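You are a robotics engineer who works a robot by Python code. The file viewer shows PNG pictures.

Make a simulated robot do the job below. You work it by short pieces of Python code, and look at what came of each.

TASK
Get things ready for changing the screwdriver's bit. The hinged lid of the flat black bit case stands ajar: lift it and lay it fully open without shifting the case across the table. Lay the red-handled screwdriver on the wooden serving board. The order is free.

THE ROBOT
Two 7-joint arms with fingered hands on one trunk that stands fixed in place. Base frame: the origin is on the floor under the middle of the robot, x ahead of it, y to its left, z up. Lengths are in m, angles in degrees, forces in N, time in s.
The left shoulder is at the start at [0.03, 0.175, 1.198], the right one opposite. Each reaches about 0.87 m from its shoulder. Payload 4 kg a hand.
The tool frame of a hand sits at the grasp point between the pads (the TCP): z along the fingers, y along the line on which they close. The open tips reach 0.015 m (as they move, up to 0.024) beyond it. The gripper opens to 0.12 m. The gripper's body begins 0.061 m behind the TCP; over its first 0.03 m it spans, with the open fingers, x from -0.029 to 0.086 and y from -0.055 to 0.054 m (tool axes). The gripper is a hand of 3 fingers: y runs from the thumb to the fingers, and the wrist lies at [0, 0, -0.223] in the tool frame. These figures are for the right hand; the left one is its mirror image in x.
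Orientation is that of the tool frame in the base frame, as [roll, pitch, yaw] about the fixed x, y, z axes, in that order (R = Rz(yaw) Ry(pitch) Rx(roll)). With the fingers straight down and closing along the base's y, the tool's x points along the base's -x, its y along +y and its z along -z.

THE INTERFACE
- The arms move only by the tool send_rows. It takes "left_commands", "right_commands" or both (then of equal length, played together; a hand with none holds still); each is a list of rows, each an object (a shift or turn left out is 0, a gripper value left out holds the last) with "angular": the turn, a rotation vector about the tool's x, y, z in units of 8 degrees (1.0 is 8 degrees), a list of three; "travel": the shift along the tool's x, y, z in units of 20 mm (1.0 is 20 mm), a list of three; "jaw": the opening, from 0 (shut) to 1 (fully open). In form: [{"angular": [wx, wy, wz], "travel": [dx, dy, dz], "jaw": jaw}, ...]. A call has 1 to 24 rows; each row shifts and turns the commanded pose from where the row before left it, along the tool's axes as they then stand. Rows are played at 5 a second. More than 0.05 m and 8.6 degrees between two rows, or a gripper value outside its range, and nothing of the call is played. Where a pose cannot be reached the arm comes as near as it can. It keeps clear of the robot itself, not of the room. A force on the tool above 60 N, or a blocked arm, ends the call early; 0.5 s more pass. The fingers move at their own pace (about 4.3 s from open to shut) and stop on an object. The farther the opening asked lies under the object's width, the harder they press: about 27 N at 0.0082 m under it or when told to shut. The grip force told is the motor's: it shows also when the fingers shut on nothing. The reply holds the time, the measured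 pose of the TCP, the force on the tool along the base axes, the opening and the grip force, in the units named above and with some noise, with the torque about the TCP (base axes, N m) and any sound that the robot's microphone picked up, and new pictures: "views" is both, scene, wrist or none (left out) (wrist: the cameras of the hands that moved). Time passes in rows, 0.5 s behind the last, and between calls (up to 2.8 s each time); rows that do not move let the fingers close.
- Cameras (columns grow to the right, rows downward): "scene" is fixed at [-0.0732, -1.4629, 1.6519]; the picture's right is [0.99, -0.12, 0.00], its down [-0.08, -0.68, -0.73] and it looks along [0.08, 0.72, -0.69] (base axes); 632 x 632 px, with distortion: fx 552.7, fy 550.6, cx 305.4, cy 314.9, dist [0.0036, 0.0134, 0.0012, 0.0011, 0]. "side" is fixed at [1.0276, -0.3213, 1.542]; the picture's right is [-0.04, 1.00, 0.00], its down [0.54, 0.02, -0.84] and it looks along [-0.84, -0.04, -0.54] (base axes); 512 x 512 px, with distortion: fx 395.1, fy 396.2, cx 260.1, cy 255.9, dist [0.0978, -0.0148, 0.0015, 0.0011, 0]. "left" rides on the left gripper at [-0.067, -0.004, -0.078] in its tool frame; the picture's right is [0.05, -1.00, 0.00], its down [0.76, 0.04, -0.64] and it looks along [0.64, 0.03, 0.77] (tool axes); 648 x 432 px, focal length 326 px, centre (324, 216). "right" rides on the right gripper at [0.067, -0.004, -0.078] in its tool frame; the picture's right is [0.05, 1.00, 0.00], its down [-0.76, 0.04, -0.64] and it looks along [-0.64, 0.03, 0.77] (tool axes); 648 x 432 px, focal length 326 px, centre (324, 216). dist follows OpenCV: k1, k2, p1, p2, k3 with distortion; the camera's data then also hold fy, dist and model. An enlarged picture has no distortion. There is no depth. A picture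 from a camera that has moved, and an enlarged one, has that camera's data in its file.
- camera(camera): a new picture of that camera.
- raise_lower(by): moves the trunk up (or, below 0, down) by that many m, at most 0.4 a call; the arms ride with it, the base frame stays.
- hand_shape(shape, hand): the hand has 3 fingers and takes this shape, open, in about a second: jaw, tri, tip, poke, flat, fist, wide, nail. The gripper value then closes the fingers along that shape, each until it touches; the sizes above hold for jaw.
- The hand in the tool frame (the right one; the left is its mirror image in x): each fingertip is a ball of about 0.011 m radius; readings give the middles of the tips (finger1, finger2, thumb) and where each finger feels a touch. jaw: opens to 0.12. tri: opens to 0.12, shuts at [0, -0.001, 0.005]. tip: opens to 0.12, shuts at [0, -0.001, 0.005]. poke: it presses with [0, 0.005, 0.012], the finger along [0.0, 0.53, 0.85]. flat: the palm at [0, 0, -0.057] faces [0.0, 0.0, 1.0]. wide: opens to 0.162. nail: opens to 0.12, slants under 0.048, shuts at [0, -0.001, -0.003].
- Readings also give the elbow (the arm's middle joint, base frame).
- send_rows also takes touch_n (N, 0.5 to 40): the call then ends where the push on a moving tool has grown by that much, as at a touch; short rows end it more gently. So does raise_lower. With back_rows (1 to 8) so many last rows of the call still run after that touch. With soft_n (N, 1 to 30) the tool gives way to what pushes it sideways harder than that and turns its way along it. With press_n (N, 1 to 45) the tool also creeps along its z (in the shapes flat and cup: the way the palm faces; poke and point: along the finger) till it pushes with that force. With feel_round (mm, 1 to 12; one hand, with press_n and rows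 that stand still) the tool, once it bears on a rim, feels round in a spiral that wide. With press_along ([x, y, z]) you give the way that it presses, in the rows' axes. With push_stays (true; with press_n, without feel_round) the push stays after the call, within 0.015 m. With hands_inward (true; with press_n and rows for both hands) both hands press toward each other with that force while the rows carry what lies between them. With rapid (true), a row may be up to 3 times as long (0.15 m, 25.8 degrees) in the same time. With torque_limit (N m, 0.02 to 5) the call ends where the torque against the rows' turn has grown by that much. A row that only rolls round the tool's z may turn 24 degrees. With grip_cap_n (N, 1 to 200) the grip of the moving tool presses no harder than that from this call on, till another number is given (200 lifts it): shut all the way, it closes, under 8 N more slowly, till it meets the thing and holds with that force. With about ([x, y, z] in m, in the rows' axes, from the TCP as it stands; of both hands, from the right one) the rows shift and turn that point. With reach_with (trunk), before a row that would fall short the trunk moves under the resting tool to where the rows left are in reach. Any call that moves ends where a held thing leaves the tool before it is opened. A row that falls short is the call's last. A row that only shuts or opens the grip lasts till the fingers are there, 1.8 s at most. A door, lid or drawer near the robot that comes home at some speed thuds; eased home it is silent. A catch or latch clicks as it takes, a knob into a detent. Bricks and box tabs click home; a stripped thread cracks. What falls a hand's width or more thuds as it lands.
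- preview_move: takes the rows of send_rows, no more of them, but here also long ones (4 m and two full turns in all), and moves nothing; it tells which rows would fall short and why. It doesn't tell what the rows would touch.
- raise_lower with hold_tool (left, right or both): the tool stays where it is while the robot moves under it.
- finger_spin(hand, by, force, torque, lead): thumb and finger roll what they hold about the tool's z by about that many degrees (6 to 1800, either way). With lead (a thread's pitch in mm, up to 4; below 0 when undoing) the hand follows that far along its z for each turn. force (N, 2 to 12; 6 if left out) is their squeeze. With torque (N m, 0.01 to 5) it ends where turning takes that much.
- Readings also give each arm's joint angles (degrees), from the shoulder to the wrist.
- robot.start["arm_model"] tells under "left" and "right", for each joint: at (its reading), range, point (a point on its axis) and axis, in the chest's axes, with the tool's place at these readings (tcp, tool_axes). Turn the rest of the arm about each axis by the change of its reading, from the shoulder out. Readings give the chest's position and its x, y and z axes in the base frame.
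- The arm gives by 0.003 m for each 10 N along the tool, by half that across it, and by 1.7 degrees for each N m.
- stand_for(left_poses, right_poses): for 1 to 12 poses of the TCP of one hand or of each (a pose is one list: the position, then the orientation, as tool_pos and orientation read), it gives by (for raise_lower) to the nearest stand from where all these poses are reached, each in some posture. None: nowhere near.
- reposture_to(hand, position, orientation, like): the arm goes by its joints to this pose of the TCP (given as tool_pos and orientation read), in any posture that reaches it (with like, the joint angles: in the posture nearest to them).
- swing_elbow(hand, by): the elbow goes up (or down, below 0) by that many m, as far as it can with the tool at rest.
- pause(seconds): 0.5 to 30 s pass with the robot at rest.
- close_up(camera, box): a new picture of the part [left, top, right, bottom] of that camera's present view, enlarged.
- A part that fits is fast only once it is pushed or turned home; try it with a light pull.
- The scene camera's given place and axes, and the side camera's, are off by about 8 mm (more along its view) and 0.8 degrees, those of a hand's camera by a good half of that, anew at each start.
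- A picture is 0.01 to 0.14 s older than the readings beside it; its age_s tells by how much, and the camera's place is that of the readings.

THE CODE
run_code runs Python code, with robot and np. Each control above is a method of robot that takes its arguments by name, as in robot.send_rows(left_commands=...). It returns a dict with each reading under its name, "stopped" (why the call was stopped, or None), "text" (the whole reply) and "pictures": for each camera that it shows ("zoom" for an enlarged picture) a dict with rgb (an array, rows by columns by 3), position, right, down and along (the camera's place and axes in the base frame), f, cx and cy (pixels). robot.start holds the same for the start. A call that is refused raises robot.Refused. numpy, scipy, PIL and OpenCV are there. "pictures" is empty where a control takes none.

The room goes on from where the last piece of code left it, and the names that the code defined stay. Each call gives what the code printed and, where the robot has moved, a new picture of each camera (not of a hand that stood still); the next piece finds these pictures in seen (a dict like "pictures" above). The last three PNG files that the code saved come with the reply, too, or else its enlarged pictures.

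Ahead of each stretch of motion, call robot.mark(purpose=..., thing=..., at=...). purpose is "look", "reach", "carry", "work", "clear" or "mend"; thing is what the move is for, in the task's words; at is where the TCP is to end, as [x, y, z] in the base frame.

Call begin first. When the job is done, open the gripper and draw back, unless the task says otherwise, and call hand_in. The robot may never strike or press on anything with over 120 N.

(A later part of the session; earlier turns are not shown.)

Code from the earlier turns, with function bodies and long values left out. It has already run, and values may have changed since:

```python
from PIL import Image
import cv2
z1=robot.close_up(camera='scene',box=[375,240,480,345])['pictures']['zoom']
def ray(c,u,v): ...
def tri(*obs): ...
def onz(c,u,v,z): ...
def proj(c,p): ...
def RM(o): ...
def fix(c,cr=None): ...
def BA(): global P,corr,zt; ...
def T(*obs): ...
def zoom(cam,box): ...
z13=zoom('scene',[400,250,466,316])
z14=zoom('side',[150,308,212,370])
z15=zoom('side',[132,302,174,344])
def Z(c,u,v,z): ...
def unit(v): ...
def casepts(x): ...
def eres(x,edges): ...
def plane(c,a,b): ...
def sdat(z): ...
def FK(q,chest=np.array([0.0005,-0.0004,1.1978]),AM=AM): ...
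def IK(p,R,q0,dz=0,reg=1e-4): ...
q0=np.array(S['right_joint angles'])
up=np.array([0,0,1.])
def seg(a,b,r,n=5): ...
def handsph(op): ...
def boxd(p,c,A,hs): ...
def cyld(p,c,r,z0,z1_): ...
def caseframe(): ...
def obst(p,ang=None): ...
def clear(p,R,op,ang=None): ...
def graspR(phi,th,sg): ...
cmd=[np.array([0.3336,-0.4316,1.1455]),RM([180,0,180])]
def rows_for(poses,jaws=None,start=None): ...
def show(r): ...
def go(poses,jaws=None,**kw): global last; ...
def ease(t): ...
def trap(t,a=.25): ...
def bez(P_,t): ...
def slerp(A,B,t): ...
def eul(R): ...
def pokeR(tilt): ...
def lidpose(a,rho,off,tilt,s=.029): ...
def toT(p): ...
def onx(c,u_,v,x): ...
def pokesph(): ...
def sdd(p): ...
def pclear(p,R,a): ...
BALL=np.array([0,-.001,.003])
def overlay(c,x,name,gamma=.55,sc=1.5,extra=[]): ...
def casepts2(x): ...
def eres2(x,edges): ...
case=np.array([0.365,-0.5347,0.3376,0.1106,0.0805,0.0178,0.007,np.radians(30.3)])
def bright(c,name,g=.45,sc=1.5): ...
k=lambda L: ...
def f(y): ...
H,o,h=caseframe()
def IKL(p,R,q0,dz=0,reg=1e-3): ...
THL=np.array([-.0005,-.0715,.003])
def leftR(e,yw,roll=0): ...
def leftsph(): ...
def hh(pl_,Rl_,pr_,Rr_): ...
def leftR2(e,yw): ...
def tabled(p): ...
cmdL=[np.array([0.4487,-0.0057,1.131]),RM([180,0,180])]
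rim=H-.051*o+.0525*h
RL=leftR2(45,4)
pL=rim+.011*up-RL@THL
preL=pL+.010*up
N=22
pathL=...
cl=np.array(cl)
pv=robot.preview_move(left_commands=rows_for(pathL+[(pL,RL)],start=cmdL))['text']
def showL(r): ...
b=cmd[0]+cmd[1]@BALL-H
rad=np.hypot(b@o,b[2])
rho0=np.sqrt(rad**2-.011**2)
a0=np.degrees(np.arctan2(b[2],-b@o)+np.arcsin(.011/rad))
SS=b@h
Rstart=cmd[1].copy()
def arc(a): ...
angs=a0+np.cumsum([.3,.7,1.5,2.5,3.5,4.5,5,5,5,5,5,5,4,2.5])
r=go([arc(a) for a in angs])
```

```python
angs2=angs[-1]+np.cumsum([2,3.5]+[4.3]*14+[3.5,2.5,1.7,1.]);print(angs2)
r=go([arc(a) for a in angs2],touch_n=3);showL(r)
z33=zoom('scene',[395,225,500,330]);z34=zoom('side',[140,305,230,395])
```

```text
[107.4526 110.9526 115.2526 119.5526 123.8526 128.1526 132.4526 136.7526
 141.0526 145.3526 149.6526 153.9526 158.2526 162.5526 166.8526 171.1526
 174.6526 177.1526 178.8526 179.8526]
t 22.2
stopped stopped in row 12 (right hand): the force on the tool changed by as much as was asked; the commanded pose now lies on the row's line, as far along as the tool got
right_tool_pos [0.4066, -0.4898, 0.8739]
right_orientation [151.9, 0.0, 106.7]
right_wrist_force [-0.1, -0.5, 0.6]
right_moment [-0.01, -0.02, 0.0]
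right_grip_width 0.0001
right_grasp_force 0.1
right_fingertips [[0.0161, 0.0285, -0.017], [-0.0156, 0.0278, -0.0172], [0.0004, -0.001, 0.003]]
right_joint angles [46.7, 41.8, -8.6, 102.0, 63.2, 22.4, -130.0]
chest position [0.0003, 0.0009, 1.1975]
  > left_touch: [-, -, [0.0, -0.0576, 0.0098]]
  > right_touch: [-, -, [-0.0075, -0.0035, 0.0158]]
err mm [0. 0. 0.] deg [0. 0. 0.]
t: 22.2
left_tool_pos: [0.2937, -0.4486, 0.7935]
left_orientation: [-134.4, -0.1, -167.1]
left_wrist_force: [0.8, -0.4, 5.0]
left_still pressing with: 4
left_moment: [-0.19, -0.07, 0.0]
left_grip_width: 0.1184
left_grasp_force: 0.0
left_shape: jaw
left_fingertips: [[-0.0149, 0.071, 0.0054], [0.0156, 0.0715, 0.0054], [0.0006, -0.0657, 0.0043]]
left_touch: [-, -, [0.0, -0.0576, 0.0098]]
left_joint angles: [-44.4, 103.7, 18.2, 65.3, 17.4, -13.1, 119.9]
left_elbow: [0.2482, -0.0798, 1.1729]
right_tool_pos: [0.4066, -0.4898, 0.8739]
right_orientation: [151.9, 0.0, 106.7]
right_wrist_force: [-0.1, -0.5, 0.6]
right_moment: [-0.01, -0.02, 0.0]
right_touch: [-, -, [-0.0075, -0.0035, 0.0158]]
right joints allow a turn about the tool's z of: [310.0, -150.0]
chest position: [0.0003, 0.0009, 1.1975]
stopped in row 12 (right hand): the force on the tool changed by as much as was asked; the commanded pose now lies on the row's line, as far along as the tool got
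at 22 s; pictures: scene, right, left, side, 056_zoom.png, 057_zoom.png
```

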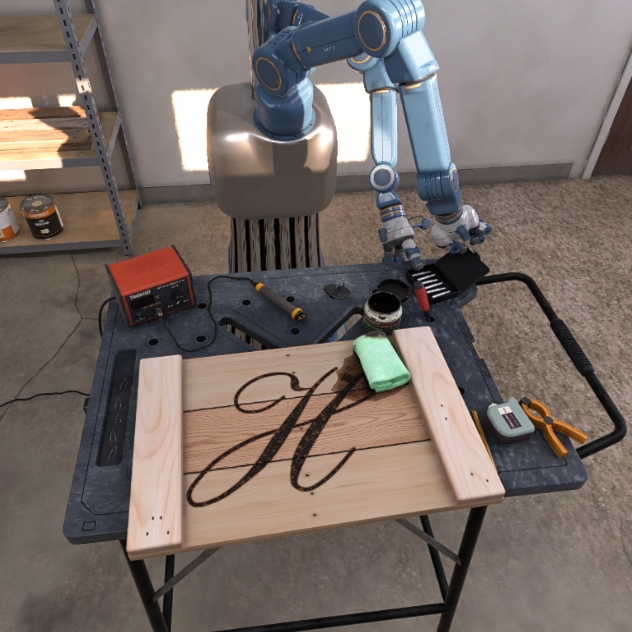

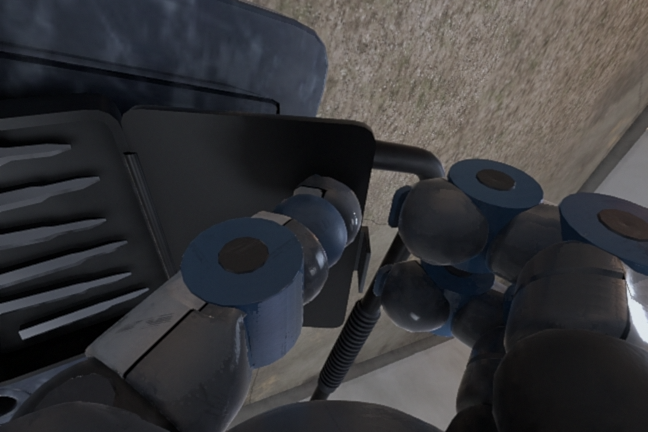

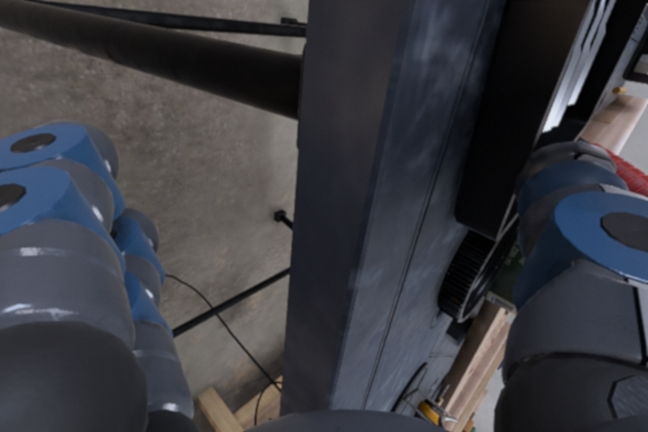

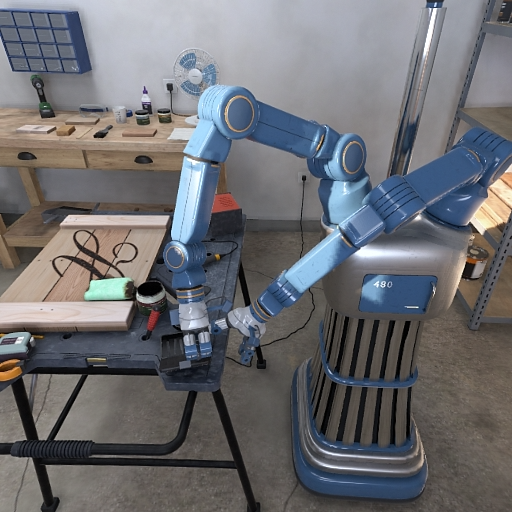

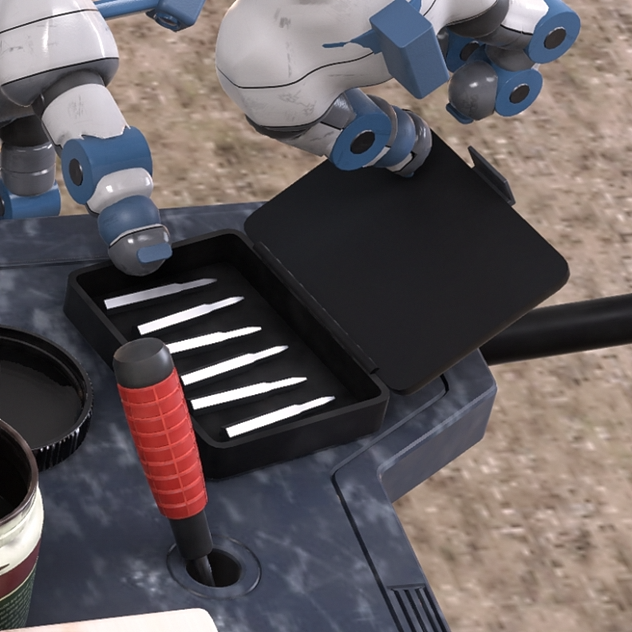

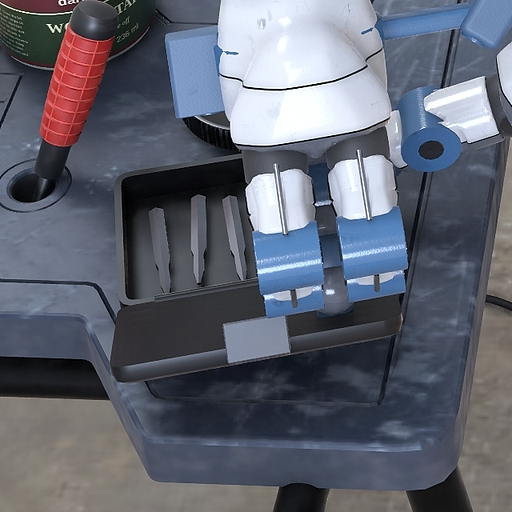

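```python
z35=zoom('scene',[400,240,495,335]);z36=zoom('side',[152,325,218,391]);z37=zoom('right',[0,60,450,400])
bright(z35,'a.png');bright(z36,'b.png',.6,2);bright(z37,'c.png')
b=cmd[0]+cmd[1]@BALL-H;rad=np.hypot(b@o,b[2]);print(rad,np.degrees(np.arctan2(b[2],-b@o)+np.arcsin(.011/rad)))
tp=cmd[0]+cmd[1]@np.array([-0.0075,-0.0035,0.0158])-H;print(tp@o,tp[2],np.degrees(np.arctan2(tp[2],-tp@o)))
print([arc(a)[0] for a in angs2[9:12]])
```

```text
0.06546809104238005 147.3049302587353
0.052182152188287555 0.03164938747652368 148.76245622802057
[array([ 0.4056, -0.4912,  0.8756]), array([ 0.4086, -0.4903,  0.8718]), array([ 0.4112, -0.4895,  0.8678])]
at 22 s; pictures: a.png, b.png, c.png
```

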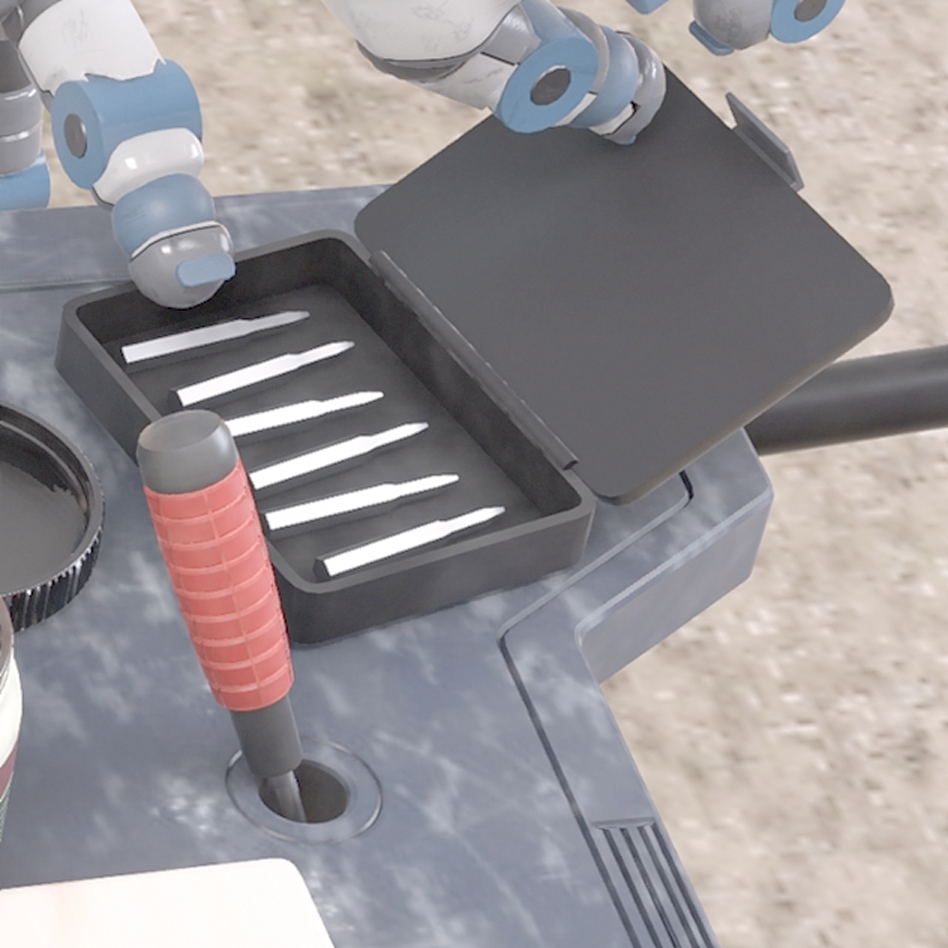

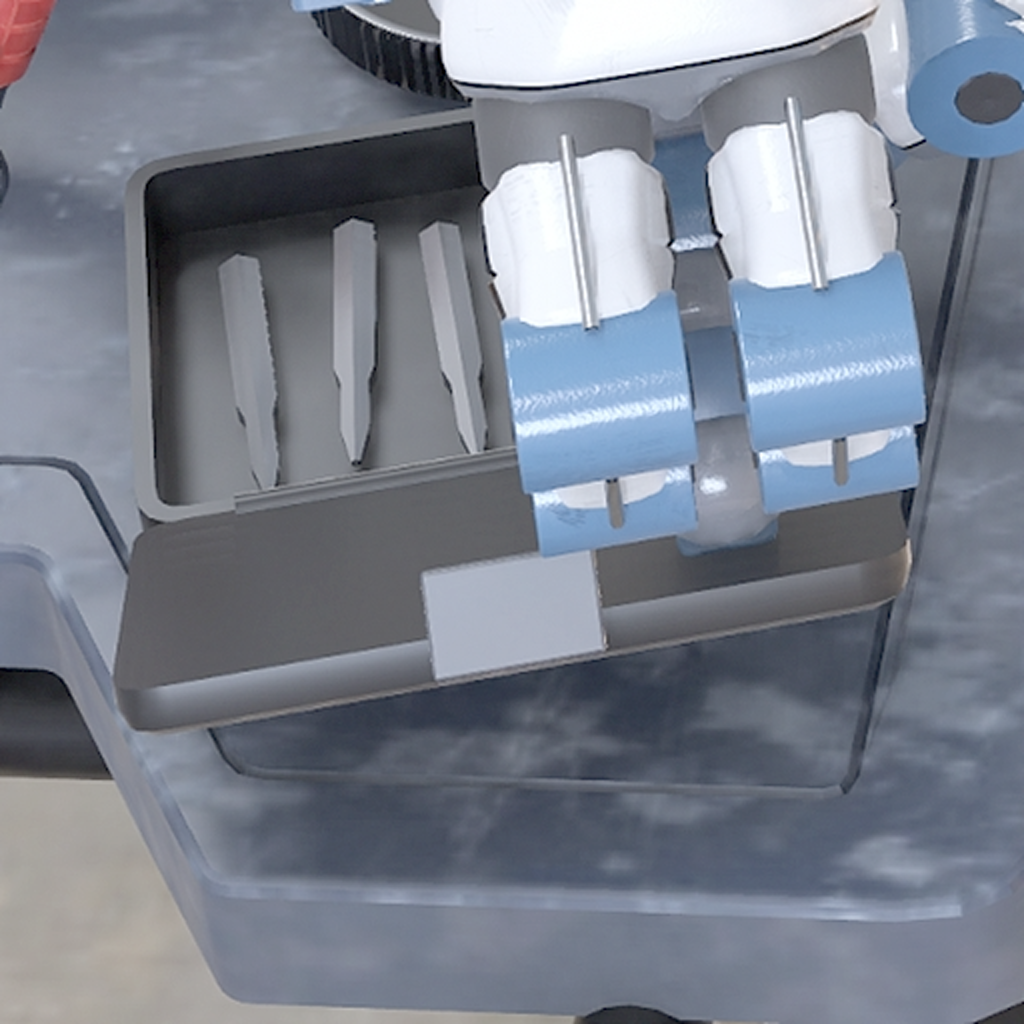

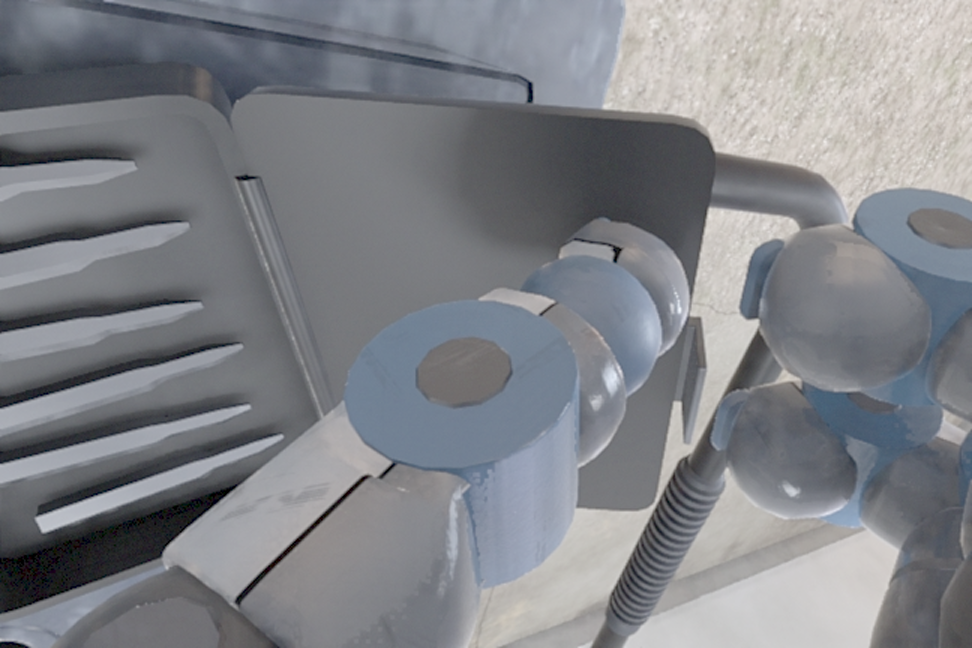

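```python
A=lambda u,v:(z35,u/1.5,v/1.5);B=lambda u,v:(z36,u/2,v/2);C=lambda u,v:(z37,u/1.5,v/1.5)
for n,ob in {'front -h':(A(312,592),B(145,170)),'hinge -h':(A(588,505),B(152,512)),'strip -h':(A(572,466),B(236,503)),'strip +h':(A(377,253),C(248,178)),
 'bit2 tip':(A(458,478),B(357,462),C(250,408)),'bit2 rear':(A(269,520),B(355,222)),'bit1 rear':(A(327,566),B(238,260),C(43,523)),'bit1 tip':(A(505,510),C(283,437)),
 'tab1':(A(803,187),B(435,679)),'lid corner':(A(888,297),B(122,683))}.items():
    p,e=T(*ob);print(n,p,e)
```

```text
front -h [ 0.3075 -0.6048  0.8264] [0.0007, 0.0007]
hinge -h [ 0.3787 -0.5848  0.8264] [0.0005, 0.0005]
strip -h [ 0.3783 -0.5722  0.8279] [0.0001, 0.0001]
strip +h [ 0.3574 -0.4922  0.8284] [0.0013, 0.0013]
bit2 tip [ 0.3587 -0.5597  0.816 ] [0.0013, 0.0005, 0.0015]
bit2 rear [ 0.3087 -0.5708  0.8177] [0.0004, 0.0004]
bit1 rear [ 0.3185 -0.5876  0.8175] [0.0007, 0.0008, 0.0012]
bit1 tip [ 0.3663 -0.5719  0.8157] [0.0014, 0.0014]
tab1 [ 0.4423 -0.5236  0.8646] [0.0004, 0.0004]
lid corner [ 0.4465 -0.5667  0.8664] [0.0003, 0.0003]
at 22 s; pictures: none, as the robot has not moved
```

```python
case[[0,1,2]]=[.368,-.532,np.radians(15.2)];case[5]=.019;H,o,h=caseframe()
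a=np.radians(151);n=o*np.sin(a)+up*np.cos(a)
poses=[(cmd[0]+n*d,cmd[1]) for d in(.0008,.0017,.0025,.0025,.0025,.0025)]
RLm=RM(r['left_orientation'])
lrows=[{'travel':(RLm.T@(-h*.0003)/.02).tolist()}]*3+[{'travel':[0,0,0]}]*3
r=go(poses,left_commands=lrows);showL(r)
z38=zoom('scene',[400,240,495,335]);z39=zoom('side',[152,325,218,391])
bright(z38,'a.png');bright(z39,'b.png',.6,2)
```

```text
t 23.5
stopped None
right_tool_pos [0.4069, -0.4895, 0.8749]
right_orientation [152.5, -0.1, 106.6]
right_wrist_force [-2.3, -0.3, 2.5]
right_moment [-0.02, 0.03, -0.02]
right_grip_width 0.0001
right_grasp_force 0.0
right_fingertips [[0.0161, 0.0285, -0.017], [-0.0156, 0.0278, -0.0172], [0.0004, -0.001, 0.003]]
right_joint angles [45.7, 42.0, -9.4, 101.7, 62.4, 22.5, -128.5]
chest position [-0.0001, 0.0007, 1.1975]
  > left_mean force: [0.95, -0.83, 4.09]
  > left_touch: [-, -, [0.0002, -0.0572, 0.0101]]
  > right_mean force: [-2.61, -1.02, 2.27]
  > right_touch: [-, -, [-0.0062, -0.0023, 0.0155]]
err mm [-0.8696 -0.0178  3.1865] deg [-0.0761  0.6035 -0.0995]
t: 23.5
left_tool_pos: [0.2955, -0.4495, 0.794]
left_orientation: [-134.6, -0.1, -167.0]
left_wrist_force: [0.8, -1.1, 4.1]
left_mean force: [0.95, -0.83, 4.09]
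left_moment: [-0.12, -0.01, 0.01]
left_grip_width: 0.1176
left_grasp_force: 0.2
left_shape: jaw
left_fingertips: [[-0.0149, 0.071, 0.0054], [0.0156, 0.0715, 0.0054], [0.0006, -0.0657, 0.0043]]
left_touch: [-, -, [0.0002, -0.0572, 0.0101]]
left_joint angles: [-44.7, 103.6, 18.0, 65.1, 17.7, -12.8, 119.9]
left_elbow: [0.2482, -0.0795, 1.1711]
right_tool_pos: [0.4069, -0.4895, 0.8749]
right_orientation: [152.5, -0.1, 106.6]
right_wrist_force: [-2.3, -0.3, 2.5]
right_mean force: [-2.61, -1.02, 2.27]
right_moment: [-0.02, 0.03, -0.02]
right_touch: [-, -, [-0.0062, -0.0023, 0.0155]]
left joints allow a turn about the tool's z of: [150.0, -120.0]
right joints allow a turn about the tool's z of: [310.0, -150.0]
chest position: [-0.0001, 0.0007, 1.1975]
at 24 s; pictures: scene, side, a.png, b.png
```

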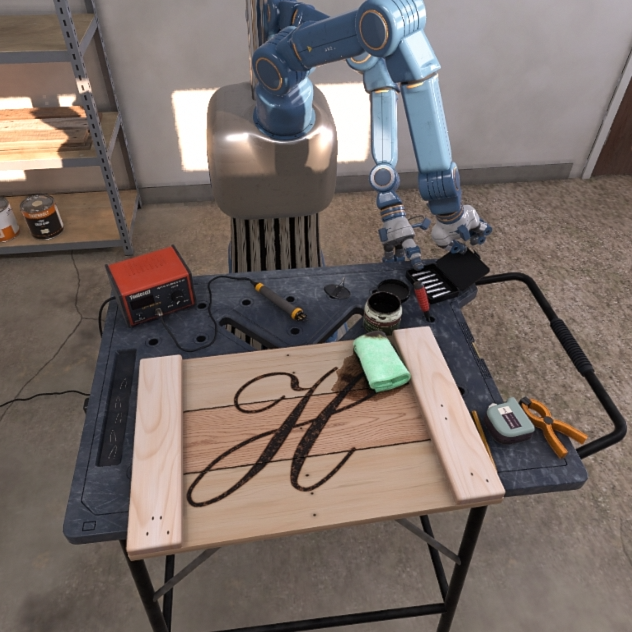

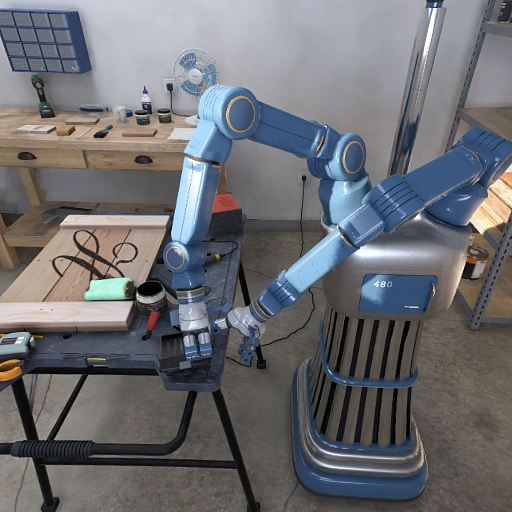

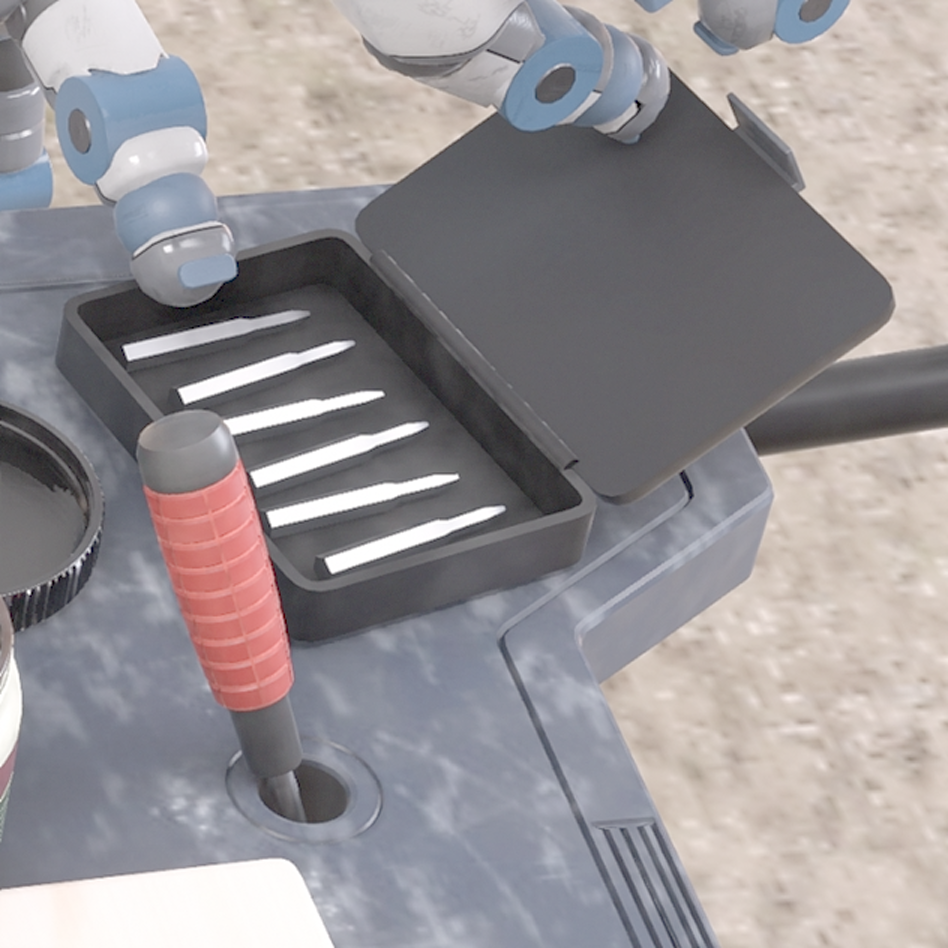

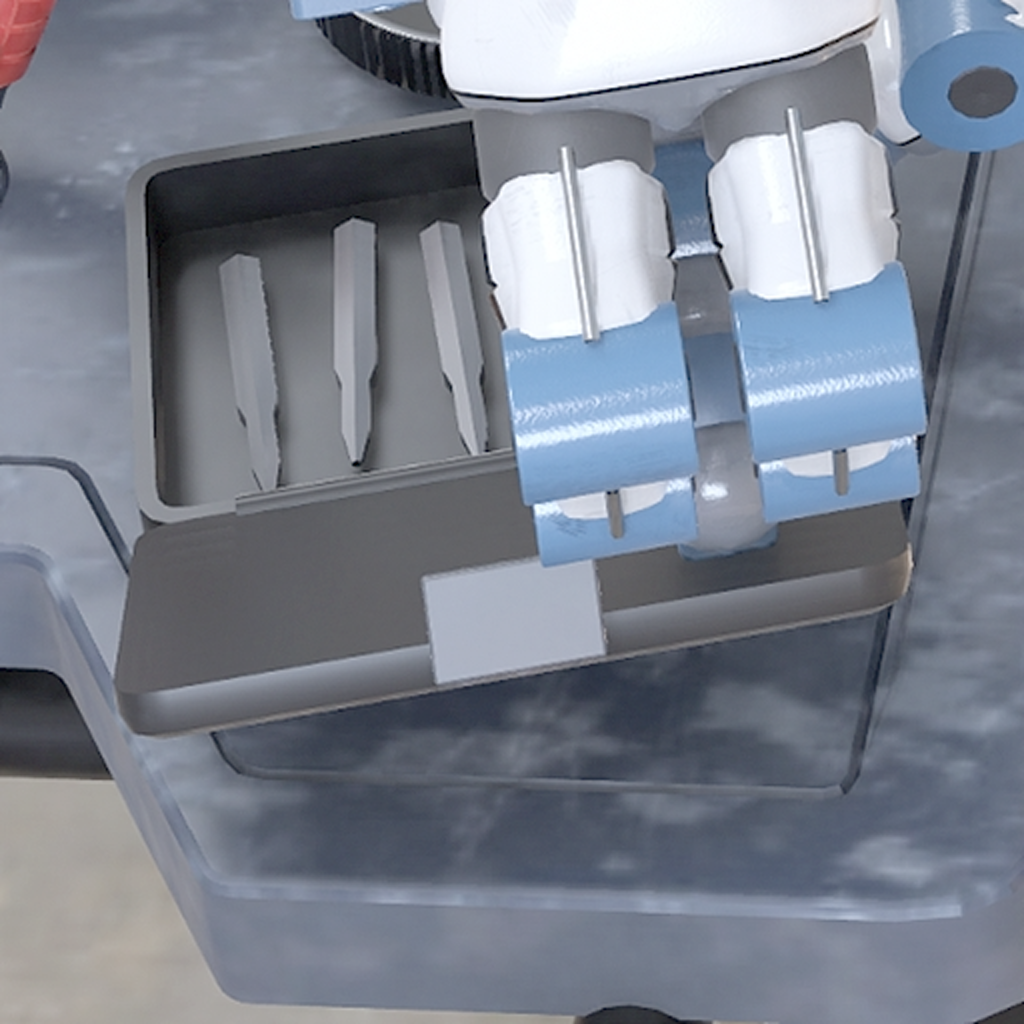

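```python
case[7]=np.radians(150.5)
o1,n1=plane(z1,(263,275),(314,455));o2,n2=plane(z15,(297,80),(201,400))
ax=unit(np.cross(n1,n2));ax*=np.sign(ax[2]);sdtop=sdat(P['sdtop'][2]);print('axis',ax,sdtop,P['sdtop'])
u=unit(up-ax*ax[2]);w=np.cross(ax,u)
G=sdtop-.028*ax
qn=np.array(r['right_joint angles'])
for th in(5,10,15,20):
    for phi in(45,55,65,75):
        R=graspR(phi,th,1);p=G-.009*R[:,2]
        cl={k:round(v*1000) for k,v in clear(p,R,.045).items()};cl2={k:round(v*1000) for k,v in clear(p-.04*R[:,2],R,.05).items()}
        q,e=IK(p,R,q0);q2,e2=IK(p-.04*R[:,2],R,q)
        print(th,phi,'el',round(np.degrees(np.arcsin(-R[2,2]))),{k:v for k,v in cl.items() if v<30},{k:v for k,v in cl2.items() if v<30},np.round(q),round(e,3),np.round(q2),round(e2,3))
```

```text
axis [-0.2967  0.3177  0.9006] [ 0.2656 -0.6171  0.8881] [ 0.2657 -0.6176  0.8881]
5 45 el 23 {'base': 5, 'jlid': 20, 'table': 19} {'base': 15} [  45.   91.  -21.   13.  -41.  107. -115.] 0.026 [  42.   89.  -19.   13.  -42.  108. -115.] 0.039
5 55 el 19 {'lid': 19, 'base': 3, 'jlid': 16, 'table': 18} {'lid': 19, 'tab': 26, 'base': 11} [  43.   94.  -26.   13.  -43.  105. -117.] 0.012 [  39.   92.  -24.   13.  -45.  107. -117.] 0.024
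5 65 el 15 {'lid': 4, 'tab': 9, 'base': 0, 'jlid': 12, 'table': 16} {'lid': 2, 'tab': 9, 'base': 7, 'table': 26} [  39.   93.  -30.   23.  -45.  100. -114.] 0.0 [  38.   96.  -30.   13.  -46.  105. -117.] 0.008
5 75 el 11 {'lid': -6, 'tab': -14, 'base': -3, 'jlid': 9, 'table': 15} {'lid': -9, 'tab': -16, 'base': 3, 'jlid': 24, 'table': 22} [  32.   87.  -33.   44.  -51.   89. -105.] 0.0 [  30.   90.  -32.   36.  -50.   95. -108.] 0.0
10 45 el 27 {'base': 6, 'jlid': 21, 'table': 20} {'base': 19} [  45.   90.  -20.   13.  -39.  105. -115.] 0.014 [  42.   88.  -18.   13.  -41.  107. -115.] 0.026
10 55 el 24 {'base': 5, 'jlid': 17, 'table': 18} {'base': 14} [  42.   92.  -26.   14.  -41.  103. -117.] 0.001 [  39.   91.  -25.   13.  -42.  105. -117.] 0.011
10 65 el 20 {'lid': 19, 'tab': 17, 'base': 3, 'jlid': 13, 'table': 17} {'lid': 12, 'tab': 18, 'base': 10, 'table': 29} [  35.   84.  -29.   40.  -45.   89. -107.] 0.0 [  34.   87.  -28.   31.  -44.   96. -111.] 0.0
10 75 el 15 {'lid': 9, 'tab': 0, 'base': -1, 'jlid': 10, 'table': 15} {'lid': 3, 'tab': 0, 'base': 6, 'jlid': 25, 'table': 25} [  30.   82.  -32.   53.  -51.   82. -101.] 0.0 [  27.   83.  -30.   49.  -50.   86. -103.] 0.0
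15 45 el 32 {'base': 7, 'jlid': 22, 'table': 21} {'base': 22} [  45.   89.  -22.   13.  -35.  103. -116.] 0.003 [  42.   87.  -20.   13.  -37.  105. -116.] 0.013
15 55 el 28 {'base': 7, 'jlid': 17, 'table': 19} {'base': 18} [  38.   81.  -25.   37.  -39.   90. -109.] 0.0 [  37.   85.  -25.   24.  -39.   99. -113.] 0.0
15 65 el 24 {'lid': 28, 'tab': 29, 'base': 6, 'jlid': 14, 'table': 17} {'lid': 25, 'tab': 29, 'base': 14} [  33.   78.  -28.   51.  -45.   81. -104.] 0.0 [  30.   79.  -27.   46.  -44.   87. -106.] 0.0
15 75 el 20 {'lid': 21, 'tab': 15, 'base': 3, 'jlid': 10, 'table': 16} {'lid': 16, 'tab': 15, 'base': 10, 'jlid': 26, 'table': 29} [ 28.  77. -31.  61. -52.  75. -99.] 0.0 [  25.   77.  -30.   59.  -51.   79. -100.] 0.0
20 45 el 37 {'base': 8, 'jlid': 23, 'table': 22} {'base': 26} [  41.   78.  -21.   35.  -34.   90. -110.] 0.0 [  41.   84.  -21.   17.  -34.  101. -115.] 0.0
20 55 el 33 {'base': 9, 'jlid': 18, 'table': 20} {'base': 22} [  36.   75.  -25.   49.  -39.   81. -106.] 0.0 [  34.   75.  -24.   43.  -39.   87. -108.] 0.0
20 65 el 29 {'base': 8, 'jlid': 14, 'table': 18} {'base': 17} [  31.   73.  -28.   59.  -46.   74. -102.] 0.0 [  28.   73.  -27.   57.  -45.   79. -103.] 0.0
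20 75 el 24 {'base': 6, 'jlid': 11, 'table': 17} {'lid': 29, 'tab': 24, 'base': 13, 'jlid': 27} [ 27.  73. -30.  68. -54.  68. -97.] 0.0 [ 24.  72. -29.  67. -52.  72. -97.] 0.0
at 24 s; pictures: none, as the robot has not moved
```

```python
cmd[:]=[np.array([0.4076,-0.4893,0.874]),RM([152.2,-0.05,106.7])]
cmdL[:]=[np.array(r['left_tool_pos'])-.001*up,RM([-135,0,-167.2])]
G=sdtop-.026*ax;RG=graspR(60,14,1);pG=G-.009*RG[:,2]
preG=pG-.045*RG[:,2]+.004*up
midR=slerp(cmd[1],RG,.5);midp=np.array([.378,-.545,.975])
N=18
pathR=[(bez([cmd[0],cmd[0]-n*.05,midp],trap(t/.8,.3)),slerp(cmd[1],midR,trap((t-.15)/.7,.3))) for t in np.arange(1,N+1)/N]
restL=np.array([.42,-.08,1.06]);RrestL=slerp(cmdL[1],RM([180,0,180]),.7)
pathL=[(bez([cmdL[0],cmdL[0]+.045*up+.02*h,cmdL[0]+[.04,.16,.12],restL],trap((t-.11)/.89,.4)),slerp(cmdL[1],RrestL,trap((t-.3)/.7))) for t in np.arange(1,N+1)/N]
cl=[]
for (p,R),(p2,R2) in zip(pathL,pathR):
    a_,ra=leftsph();a_=p+a_@R.T;cl.append([hh(p,R,p2,R2),round((tabled(a_)-ra).min()*1000),round(float((obst(a_)['base']-ra).min())*1000),min(pclear(p2,R2,150.5).values())])
print(np.array(cl).T)
lrows=rows_for(pathL,start=cmdL)
print(max(np.linalg.norm(x['travel'])*20 for x in lrows),max(np.linalg.norm(x['angular'])*8 for x in rows_for(pathR)))
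pv=robot.preview_move(left_commands=lrows+[{'travel':[0,0,0]}]*2,right_commands=rows_for(pathR+[(preG,RG),(pG,RG)]))['text'];print(pv)
if pv.startswith('every row') and np.array(cl)[:,0].min()>15 and np.array(cl)[:,3].min()>0:
    robot.mark(purpose='clear',thing='bit case and its lid',at=midp.tolist())
    r=go(pathR,left_commands=lrows);showL(r);cmdL[:]=pathL[-1]
    z40=zoom('scene',[400,240,495,335]);z41=zoom('side',[152,325,218,391])
    bright(z40,'a.png');bright(z41,'b.png',.6,2)
```

```text
[[ 47  48  50  54  60  65  71  75  89 101 130 165 207 247 281 307 323 328]
 [ 21  21  22  26  30  38  52  66  86 116 157 207 256 299 335 362 379 384]
 [  2   2   3   7  13  21  35  55  84 120 164 217 269 315 353 382 399 405]
 [ 14  17  21  27  35  42  49  56  64  71  78  82  85  86  86  86  86  86]]
60.0458970099847 6.338144530012579
every row is in reach
left fingertips at the last pose, as now bent (base frame): [[0.428, -0.011, 1.037], [0.398, -0.013, 1.037], [0.421, -0.145, 1.069]]
right fingertips at the last pose, as now bent (base frame): [[0.283, -0.588, 0.876], [0.298, -0.595, 0.852], [0.28, -0.624, 0.867]]
Traceback (most recent call last):
  File "code30", line 20, in <module>
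    r=go(pathR,left_commands=lrows);showL(r);cmdL[:]=pathL[-1]
  File "code12", line 18, in go
    last=r=robot.send_rows(right_commands=rows_for(poses,jaws),**kw)
           ~~~~~~~~~~~~~~~^^^^^^^^^^^^^^^^^^^^^^^^^^^^^^^^^^^^^^^^^^
Refused: row 11 steps farther than a row can; nothing moved
at 24 s; pictures: scene, side
```

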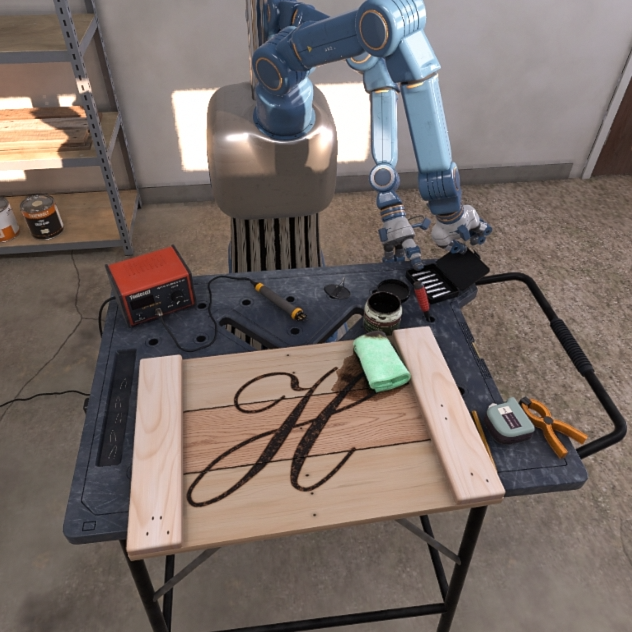

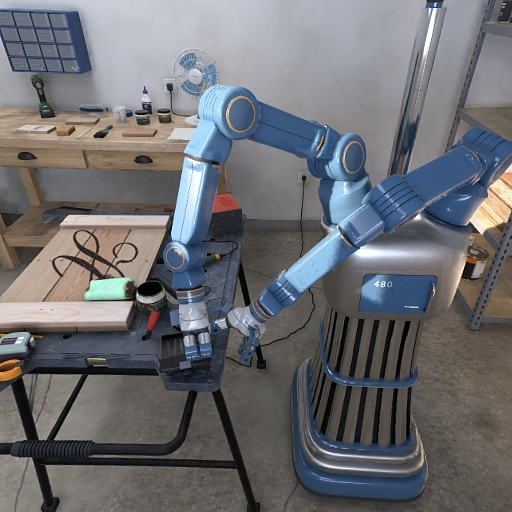

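```python
N=20
pathR=[(bez([cmd[0],cmd[0]-n*.05,midp],trap(t/.9,.25)),slerp(cmd[1],midR,trap((t-.15)/.8,.3))) for t in np.arange(1,N+1)/N]
restL=np.array([.40,-.13,1.02])
pathL=[(bez([cmdL[0],cmdL[0]+.05*up+.008*h,cmdL[0]+[.03,.16,.11],restL],trap((t-.08)/.92,.33)),slerp(cmdL[1],RrestL,trap((t-.3)/.7))) for t in np.arange(1,N+1)/N]
cl=[]
for (p,R),(p2,R2) in zip(pathL,pathR):
    a_,ra=leftsph();a_=p+a_@R.T;cl.append([hh(p,R,p2,R2),round((tabled(a_)-ra).min()*1000),round(float((obst(a_)['base']-ra).min())*1000),min(pclear(p2,R2,150.5).values())])
print(np.array(cl).T)
lrows=rows_for(pathL,start=cmdL)
print(max(np.linalg.norm(x['travel'])*20 for x in lrows))
pv=robot.preview_move(left_commands=lrows,right_commands=rows_for(pathR))['text'];print(pv)
if pv.startswith('every row') and np.array(cl)[:,:2].min()>15 and np.array(cl)[:,3].min()>0:
    robot.mark(purpose='clear',thing='bit case and its lid',at=midp.tolist())
    r=go(pathR,left_commands=lrows);showL(r);cmdL[:]=pathL[-1]
    z40=zoom('scene',[400,240,495,335]);z41=zoom('side',[152,325,218,391])
    bright(z40,'a.png');bright(z41,'b.png',.6,2)
```

```text
[[ 47  48  48  49  51  54  55  60  71  82  93 111 136 164 195 222 244 259
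  269 272]
 [ 21  21  23  25  28  34  44  61  76  91 111 137 168 203 237 266 289 306
  317 320]
 [  2   2   4   8  14  22  33  49  68  89 114 143 177 214 250 281 306 324
  335 339]
 [ 13  16  19  23  29  34  40  45  50  55  60  66  71  77  81  84  86  86
   86  86]]
43.095351360602024
every row is in reach
left fingertips at the last pose, as now bent (base frame): [[0.408, -0.061, 0.997], [0.378, -0.063, 0.997], [0.401, -0.195, 1.029]]
right fingertips at the last pose, as now bent (base frame): [[0.392, -0.516, 0.99], [0.413, -0.535, 0.979], [0.377, -0.546, 0.972]]
t 27.9
stopped None
right_tool_pos [0.3778, -0.5436, 0.9731]
right_orientation [-170.7, -21.0, 137.8]
right_wrist_force [0.0, 0.3, -0.9]
right_moment [-0.01, -0.02, 0.0]
right_grip_width 0.0001
right_grasp_force 0.1
right_fingertips [[0.0161, 0.0285, -0.017], [-0.0156, 0.0278, -0.0172], [0.0004, -0.001, 0.003]]
right_joint angles [21.2, 54.4, -42.1, 62.7, 8.6, 76.5, -98.4]
chest position [0.0006, 0.0005, 1.1974]
err mm [-0.2  1.4 -1.9] deg [0.1086 0.0618 0.2368]
t: 27.9
left_tool_pos: [0.3988, -0.1301, 1.0178]
left_orientation: [-166.2, 1.1, -176.3]
left_wrist_force: [-0.2, 0.3, 1.4]
left_moment: [0.02, 0.0, 0.01]
left_grip_width: 0.1194
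left_grasp_force: 0.1
left_shape: jaw
left_fingertips: [[-0.0149, 0.071, 0.0054], [0.0156, 0.0715, 0.0054], [0.0005, -0.0726, 0.003]]
left_joint angles: [-48.6, 47.9, -18.0, 106.1, 13.8, 30.4, 117.2]
left_elbow: [0.2162, 0.0599, 1.4507]
right_tool_pos: [0.3778, -0.5436, 0.9731]
right_orientation: [-170.7, -21.0, 137.8]
right_wrist_force: [0.0, 0.3, -0.9]
right_moment: [-0.01, -0.02, 0.0]
left joints allow a turn about the tool's z of: [350.0, -90.0]
right joints allow a turn about the tool's z of: [290.0, -90.0]
chest position: [0.0006, 0.0005, 1.1974]
at 28 s; pictures: scene, right, left, side, a.png, b.png
```

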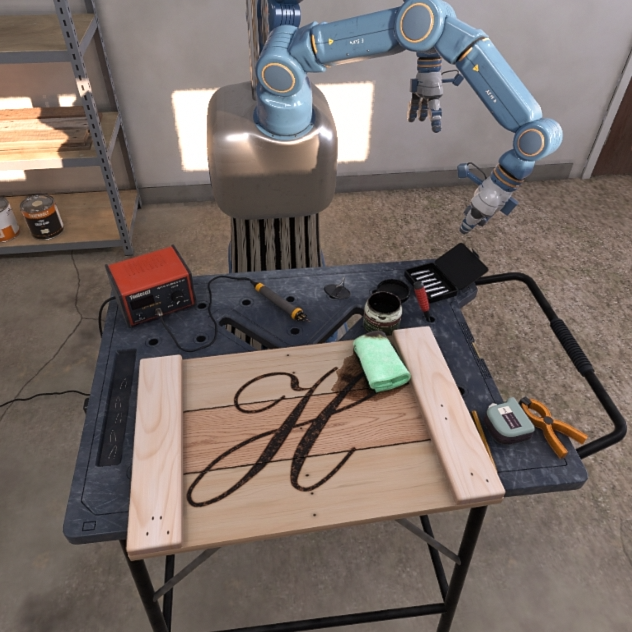

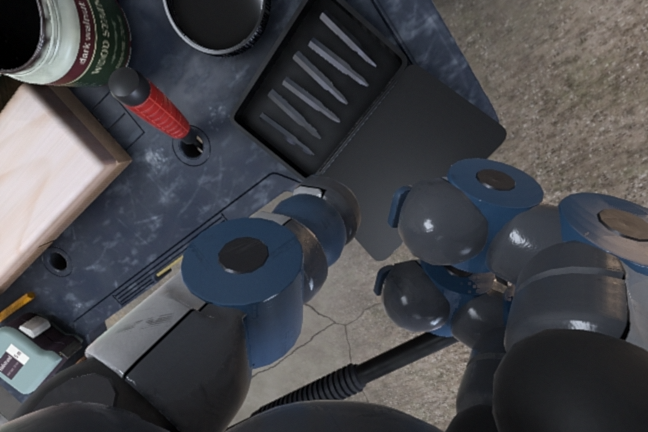

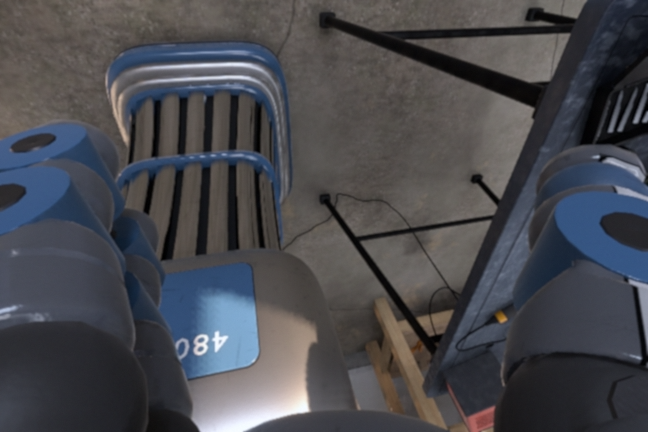

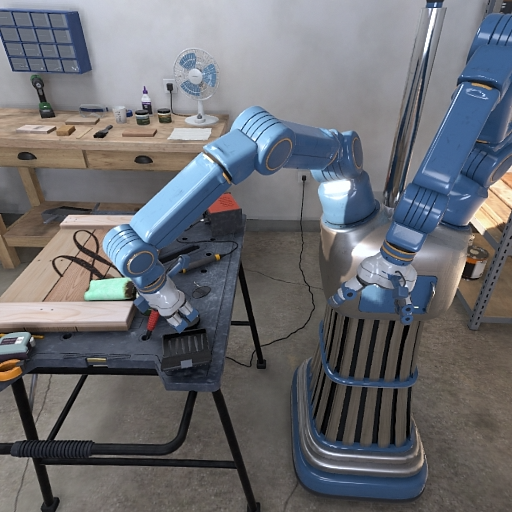

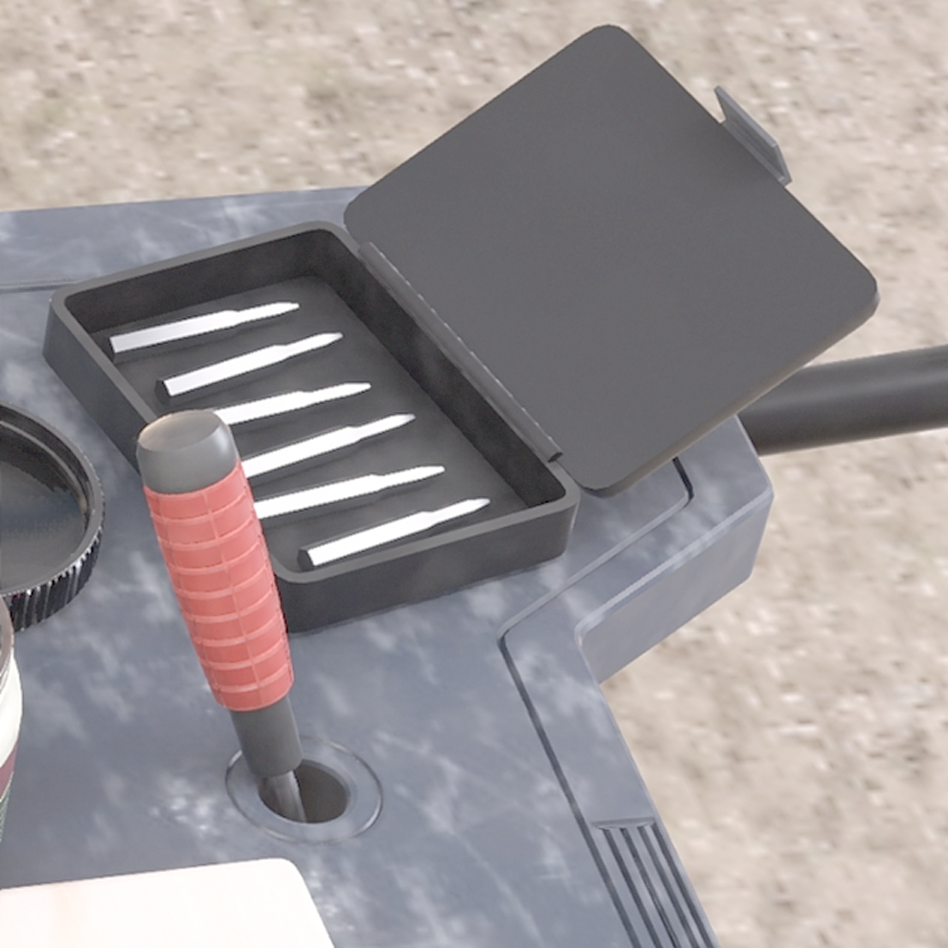

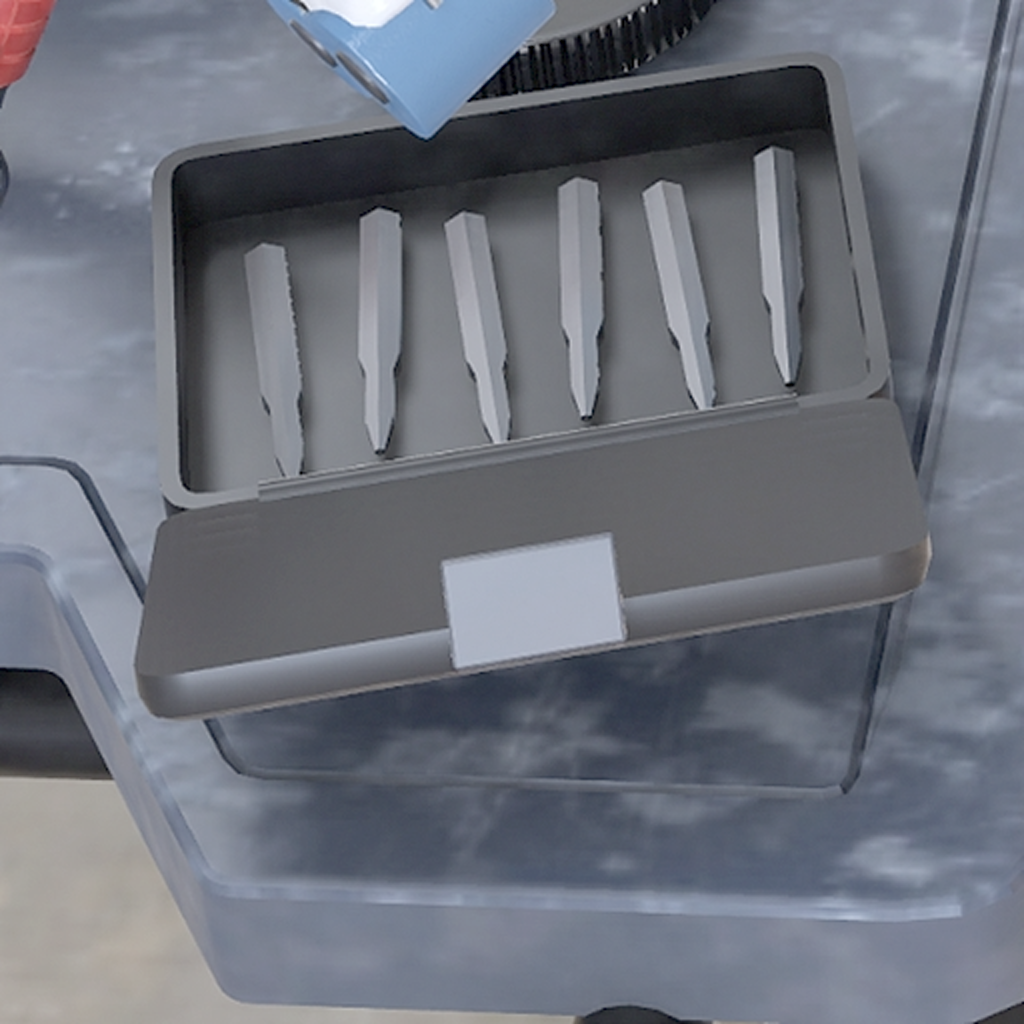

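```python
k=lambda L:[(a/1.5,b/1.5) for a,b in L]
k2=lambda L:[(a/2,b/2) for a,b in L]
# same features, before and after, seen by the scene camera
for n_,a,b,zz in[('bit1 rear',(z13,322,465),(z40,311/1.5,556/1.5),.8175),('rim front -h',(z13,310,489),(z40,300/1.5,581/1.5),.8264),('rim front +h',(z13,52,224),(z40,55/1.5,295/1.5),.8264),('rim hinge -h',(z13,571,395),(z40,577/1.5,497/1.5),.8264)]:
    p0=Z(*a,zz);p1=Z(*b,zz);print(n_,p0,p1,(p1-p0)*1000)
for n_,a,b,zz in[('strip -h',(z14,138,408),(z41,259/2,491/2),.828),('strip +h',(z14,422,346),(z41,796/2,401/2),.828)]:
    p0=Z(*a,zz);p1=Z(*b,zz);print(n_,p0,p1,(p1-p0)*1000)
z42=zoom('right',[80,50,260,180])
im=z42['rgb'].copy()
for t in(0,.026,.065,.085): cv2.circle(im,tuple(proj(fix(z42),sdtop-t*ax).round().astype(int).tolist()),3,(0,255,255),-1)
cv2.circle(im,tuple(proj(fix(z42),P['hole']).round().astype(int).tolist()),3,(0,255,0),-1)
Image.fromarray((255*(im/255.)**.6).astype(np.uint8)).save('a.png')
```

```text
bit1 rear [ 0.3182 -0.5942  0.8175] [ 0.3151 -0.5843  0.8175] [-3.0536  9.9538  0.    ]
rim front -h [ 0.3089 -0.6114  0.8264] [ 0.3062 -0.6016  0.8264] [-2.7012  9.7166  0.    ]
rim front +h [ 0.273  -0.5101  0.8264] [ 0.2764 -0.4963  0.8264] [ 3.442 13.859  0.   ]
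rim hinge -h [ 0.3796 -0.5865  0.8264] [ 0.3769 -0.5813  0.8264] [-2.6923  5.2404  0.    ]
strip -h [ 0.3794 -0.5734  0.828 ] [ 0.3758 -0.5692  0.828 ] [-3.5551  4.1994  0.    ]
strip +h [ 0.3522 -0.4958  0.828 ] [ 0.354  -0.4899  0.828 ] [1.8104 5.9066 0.    ]
at 28 s; pictures: a.png
```

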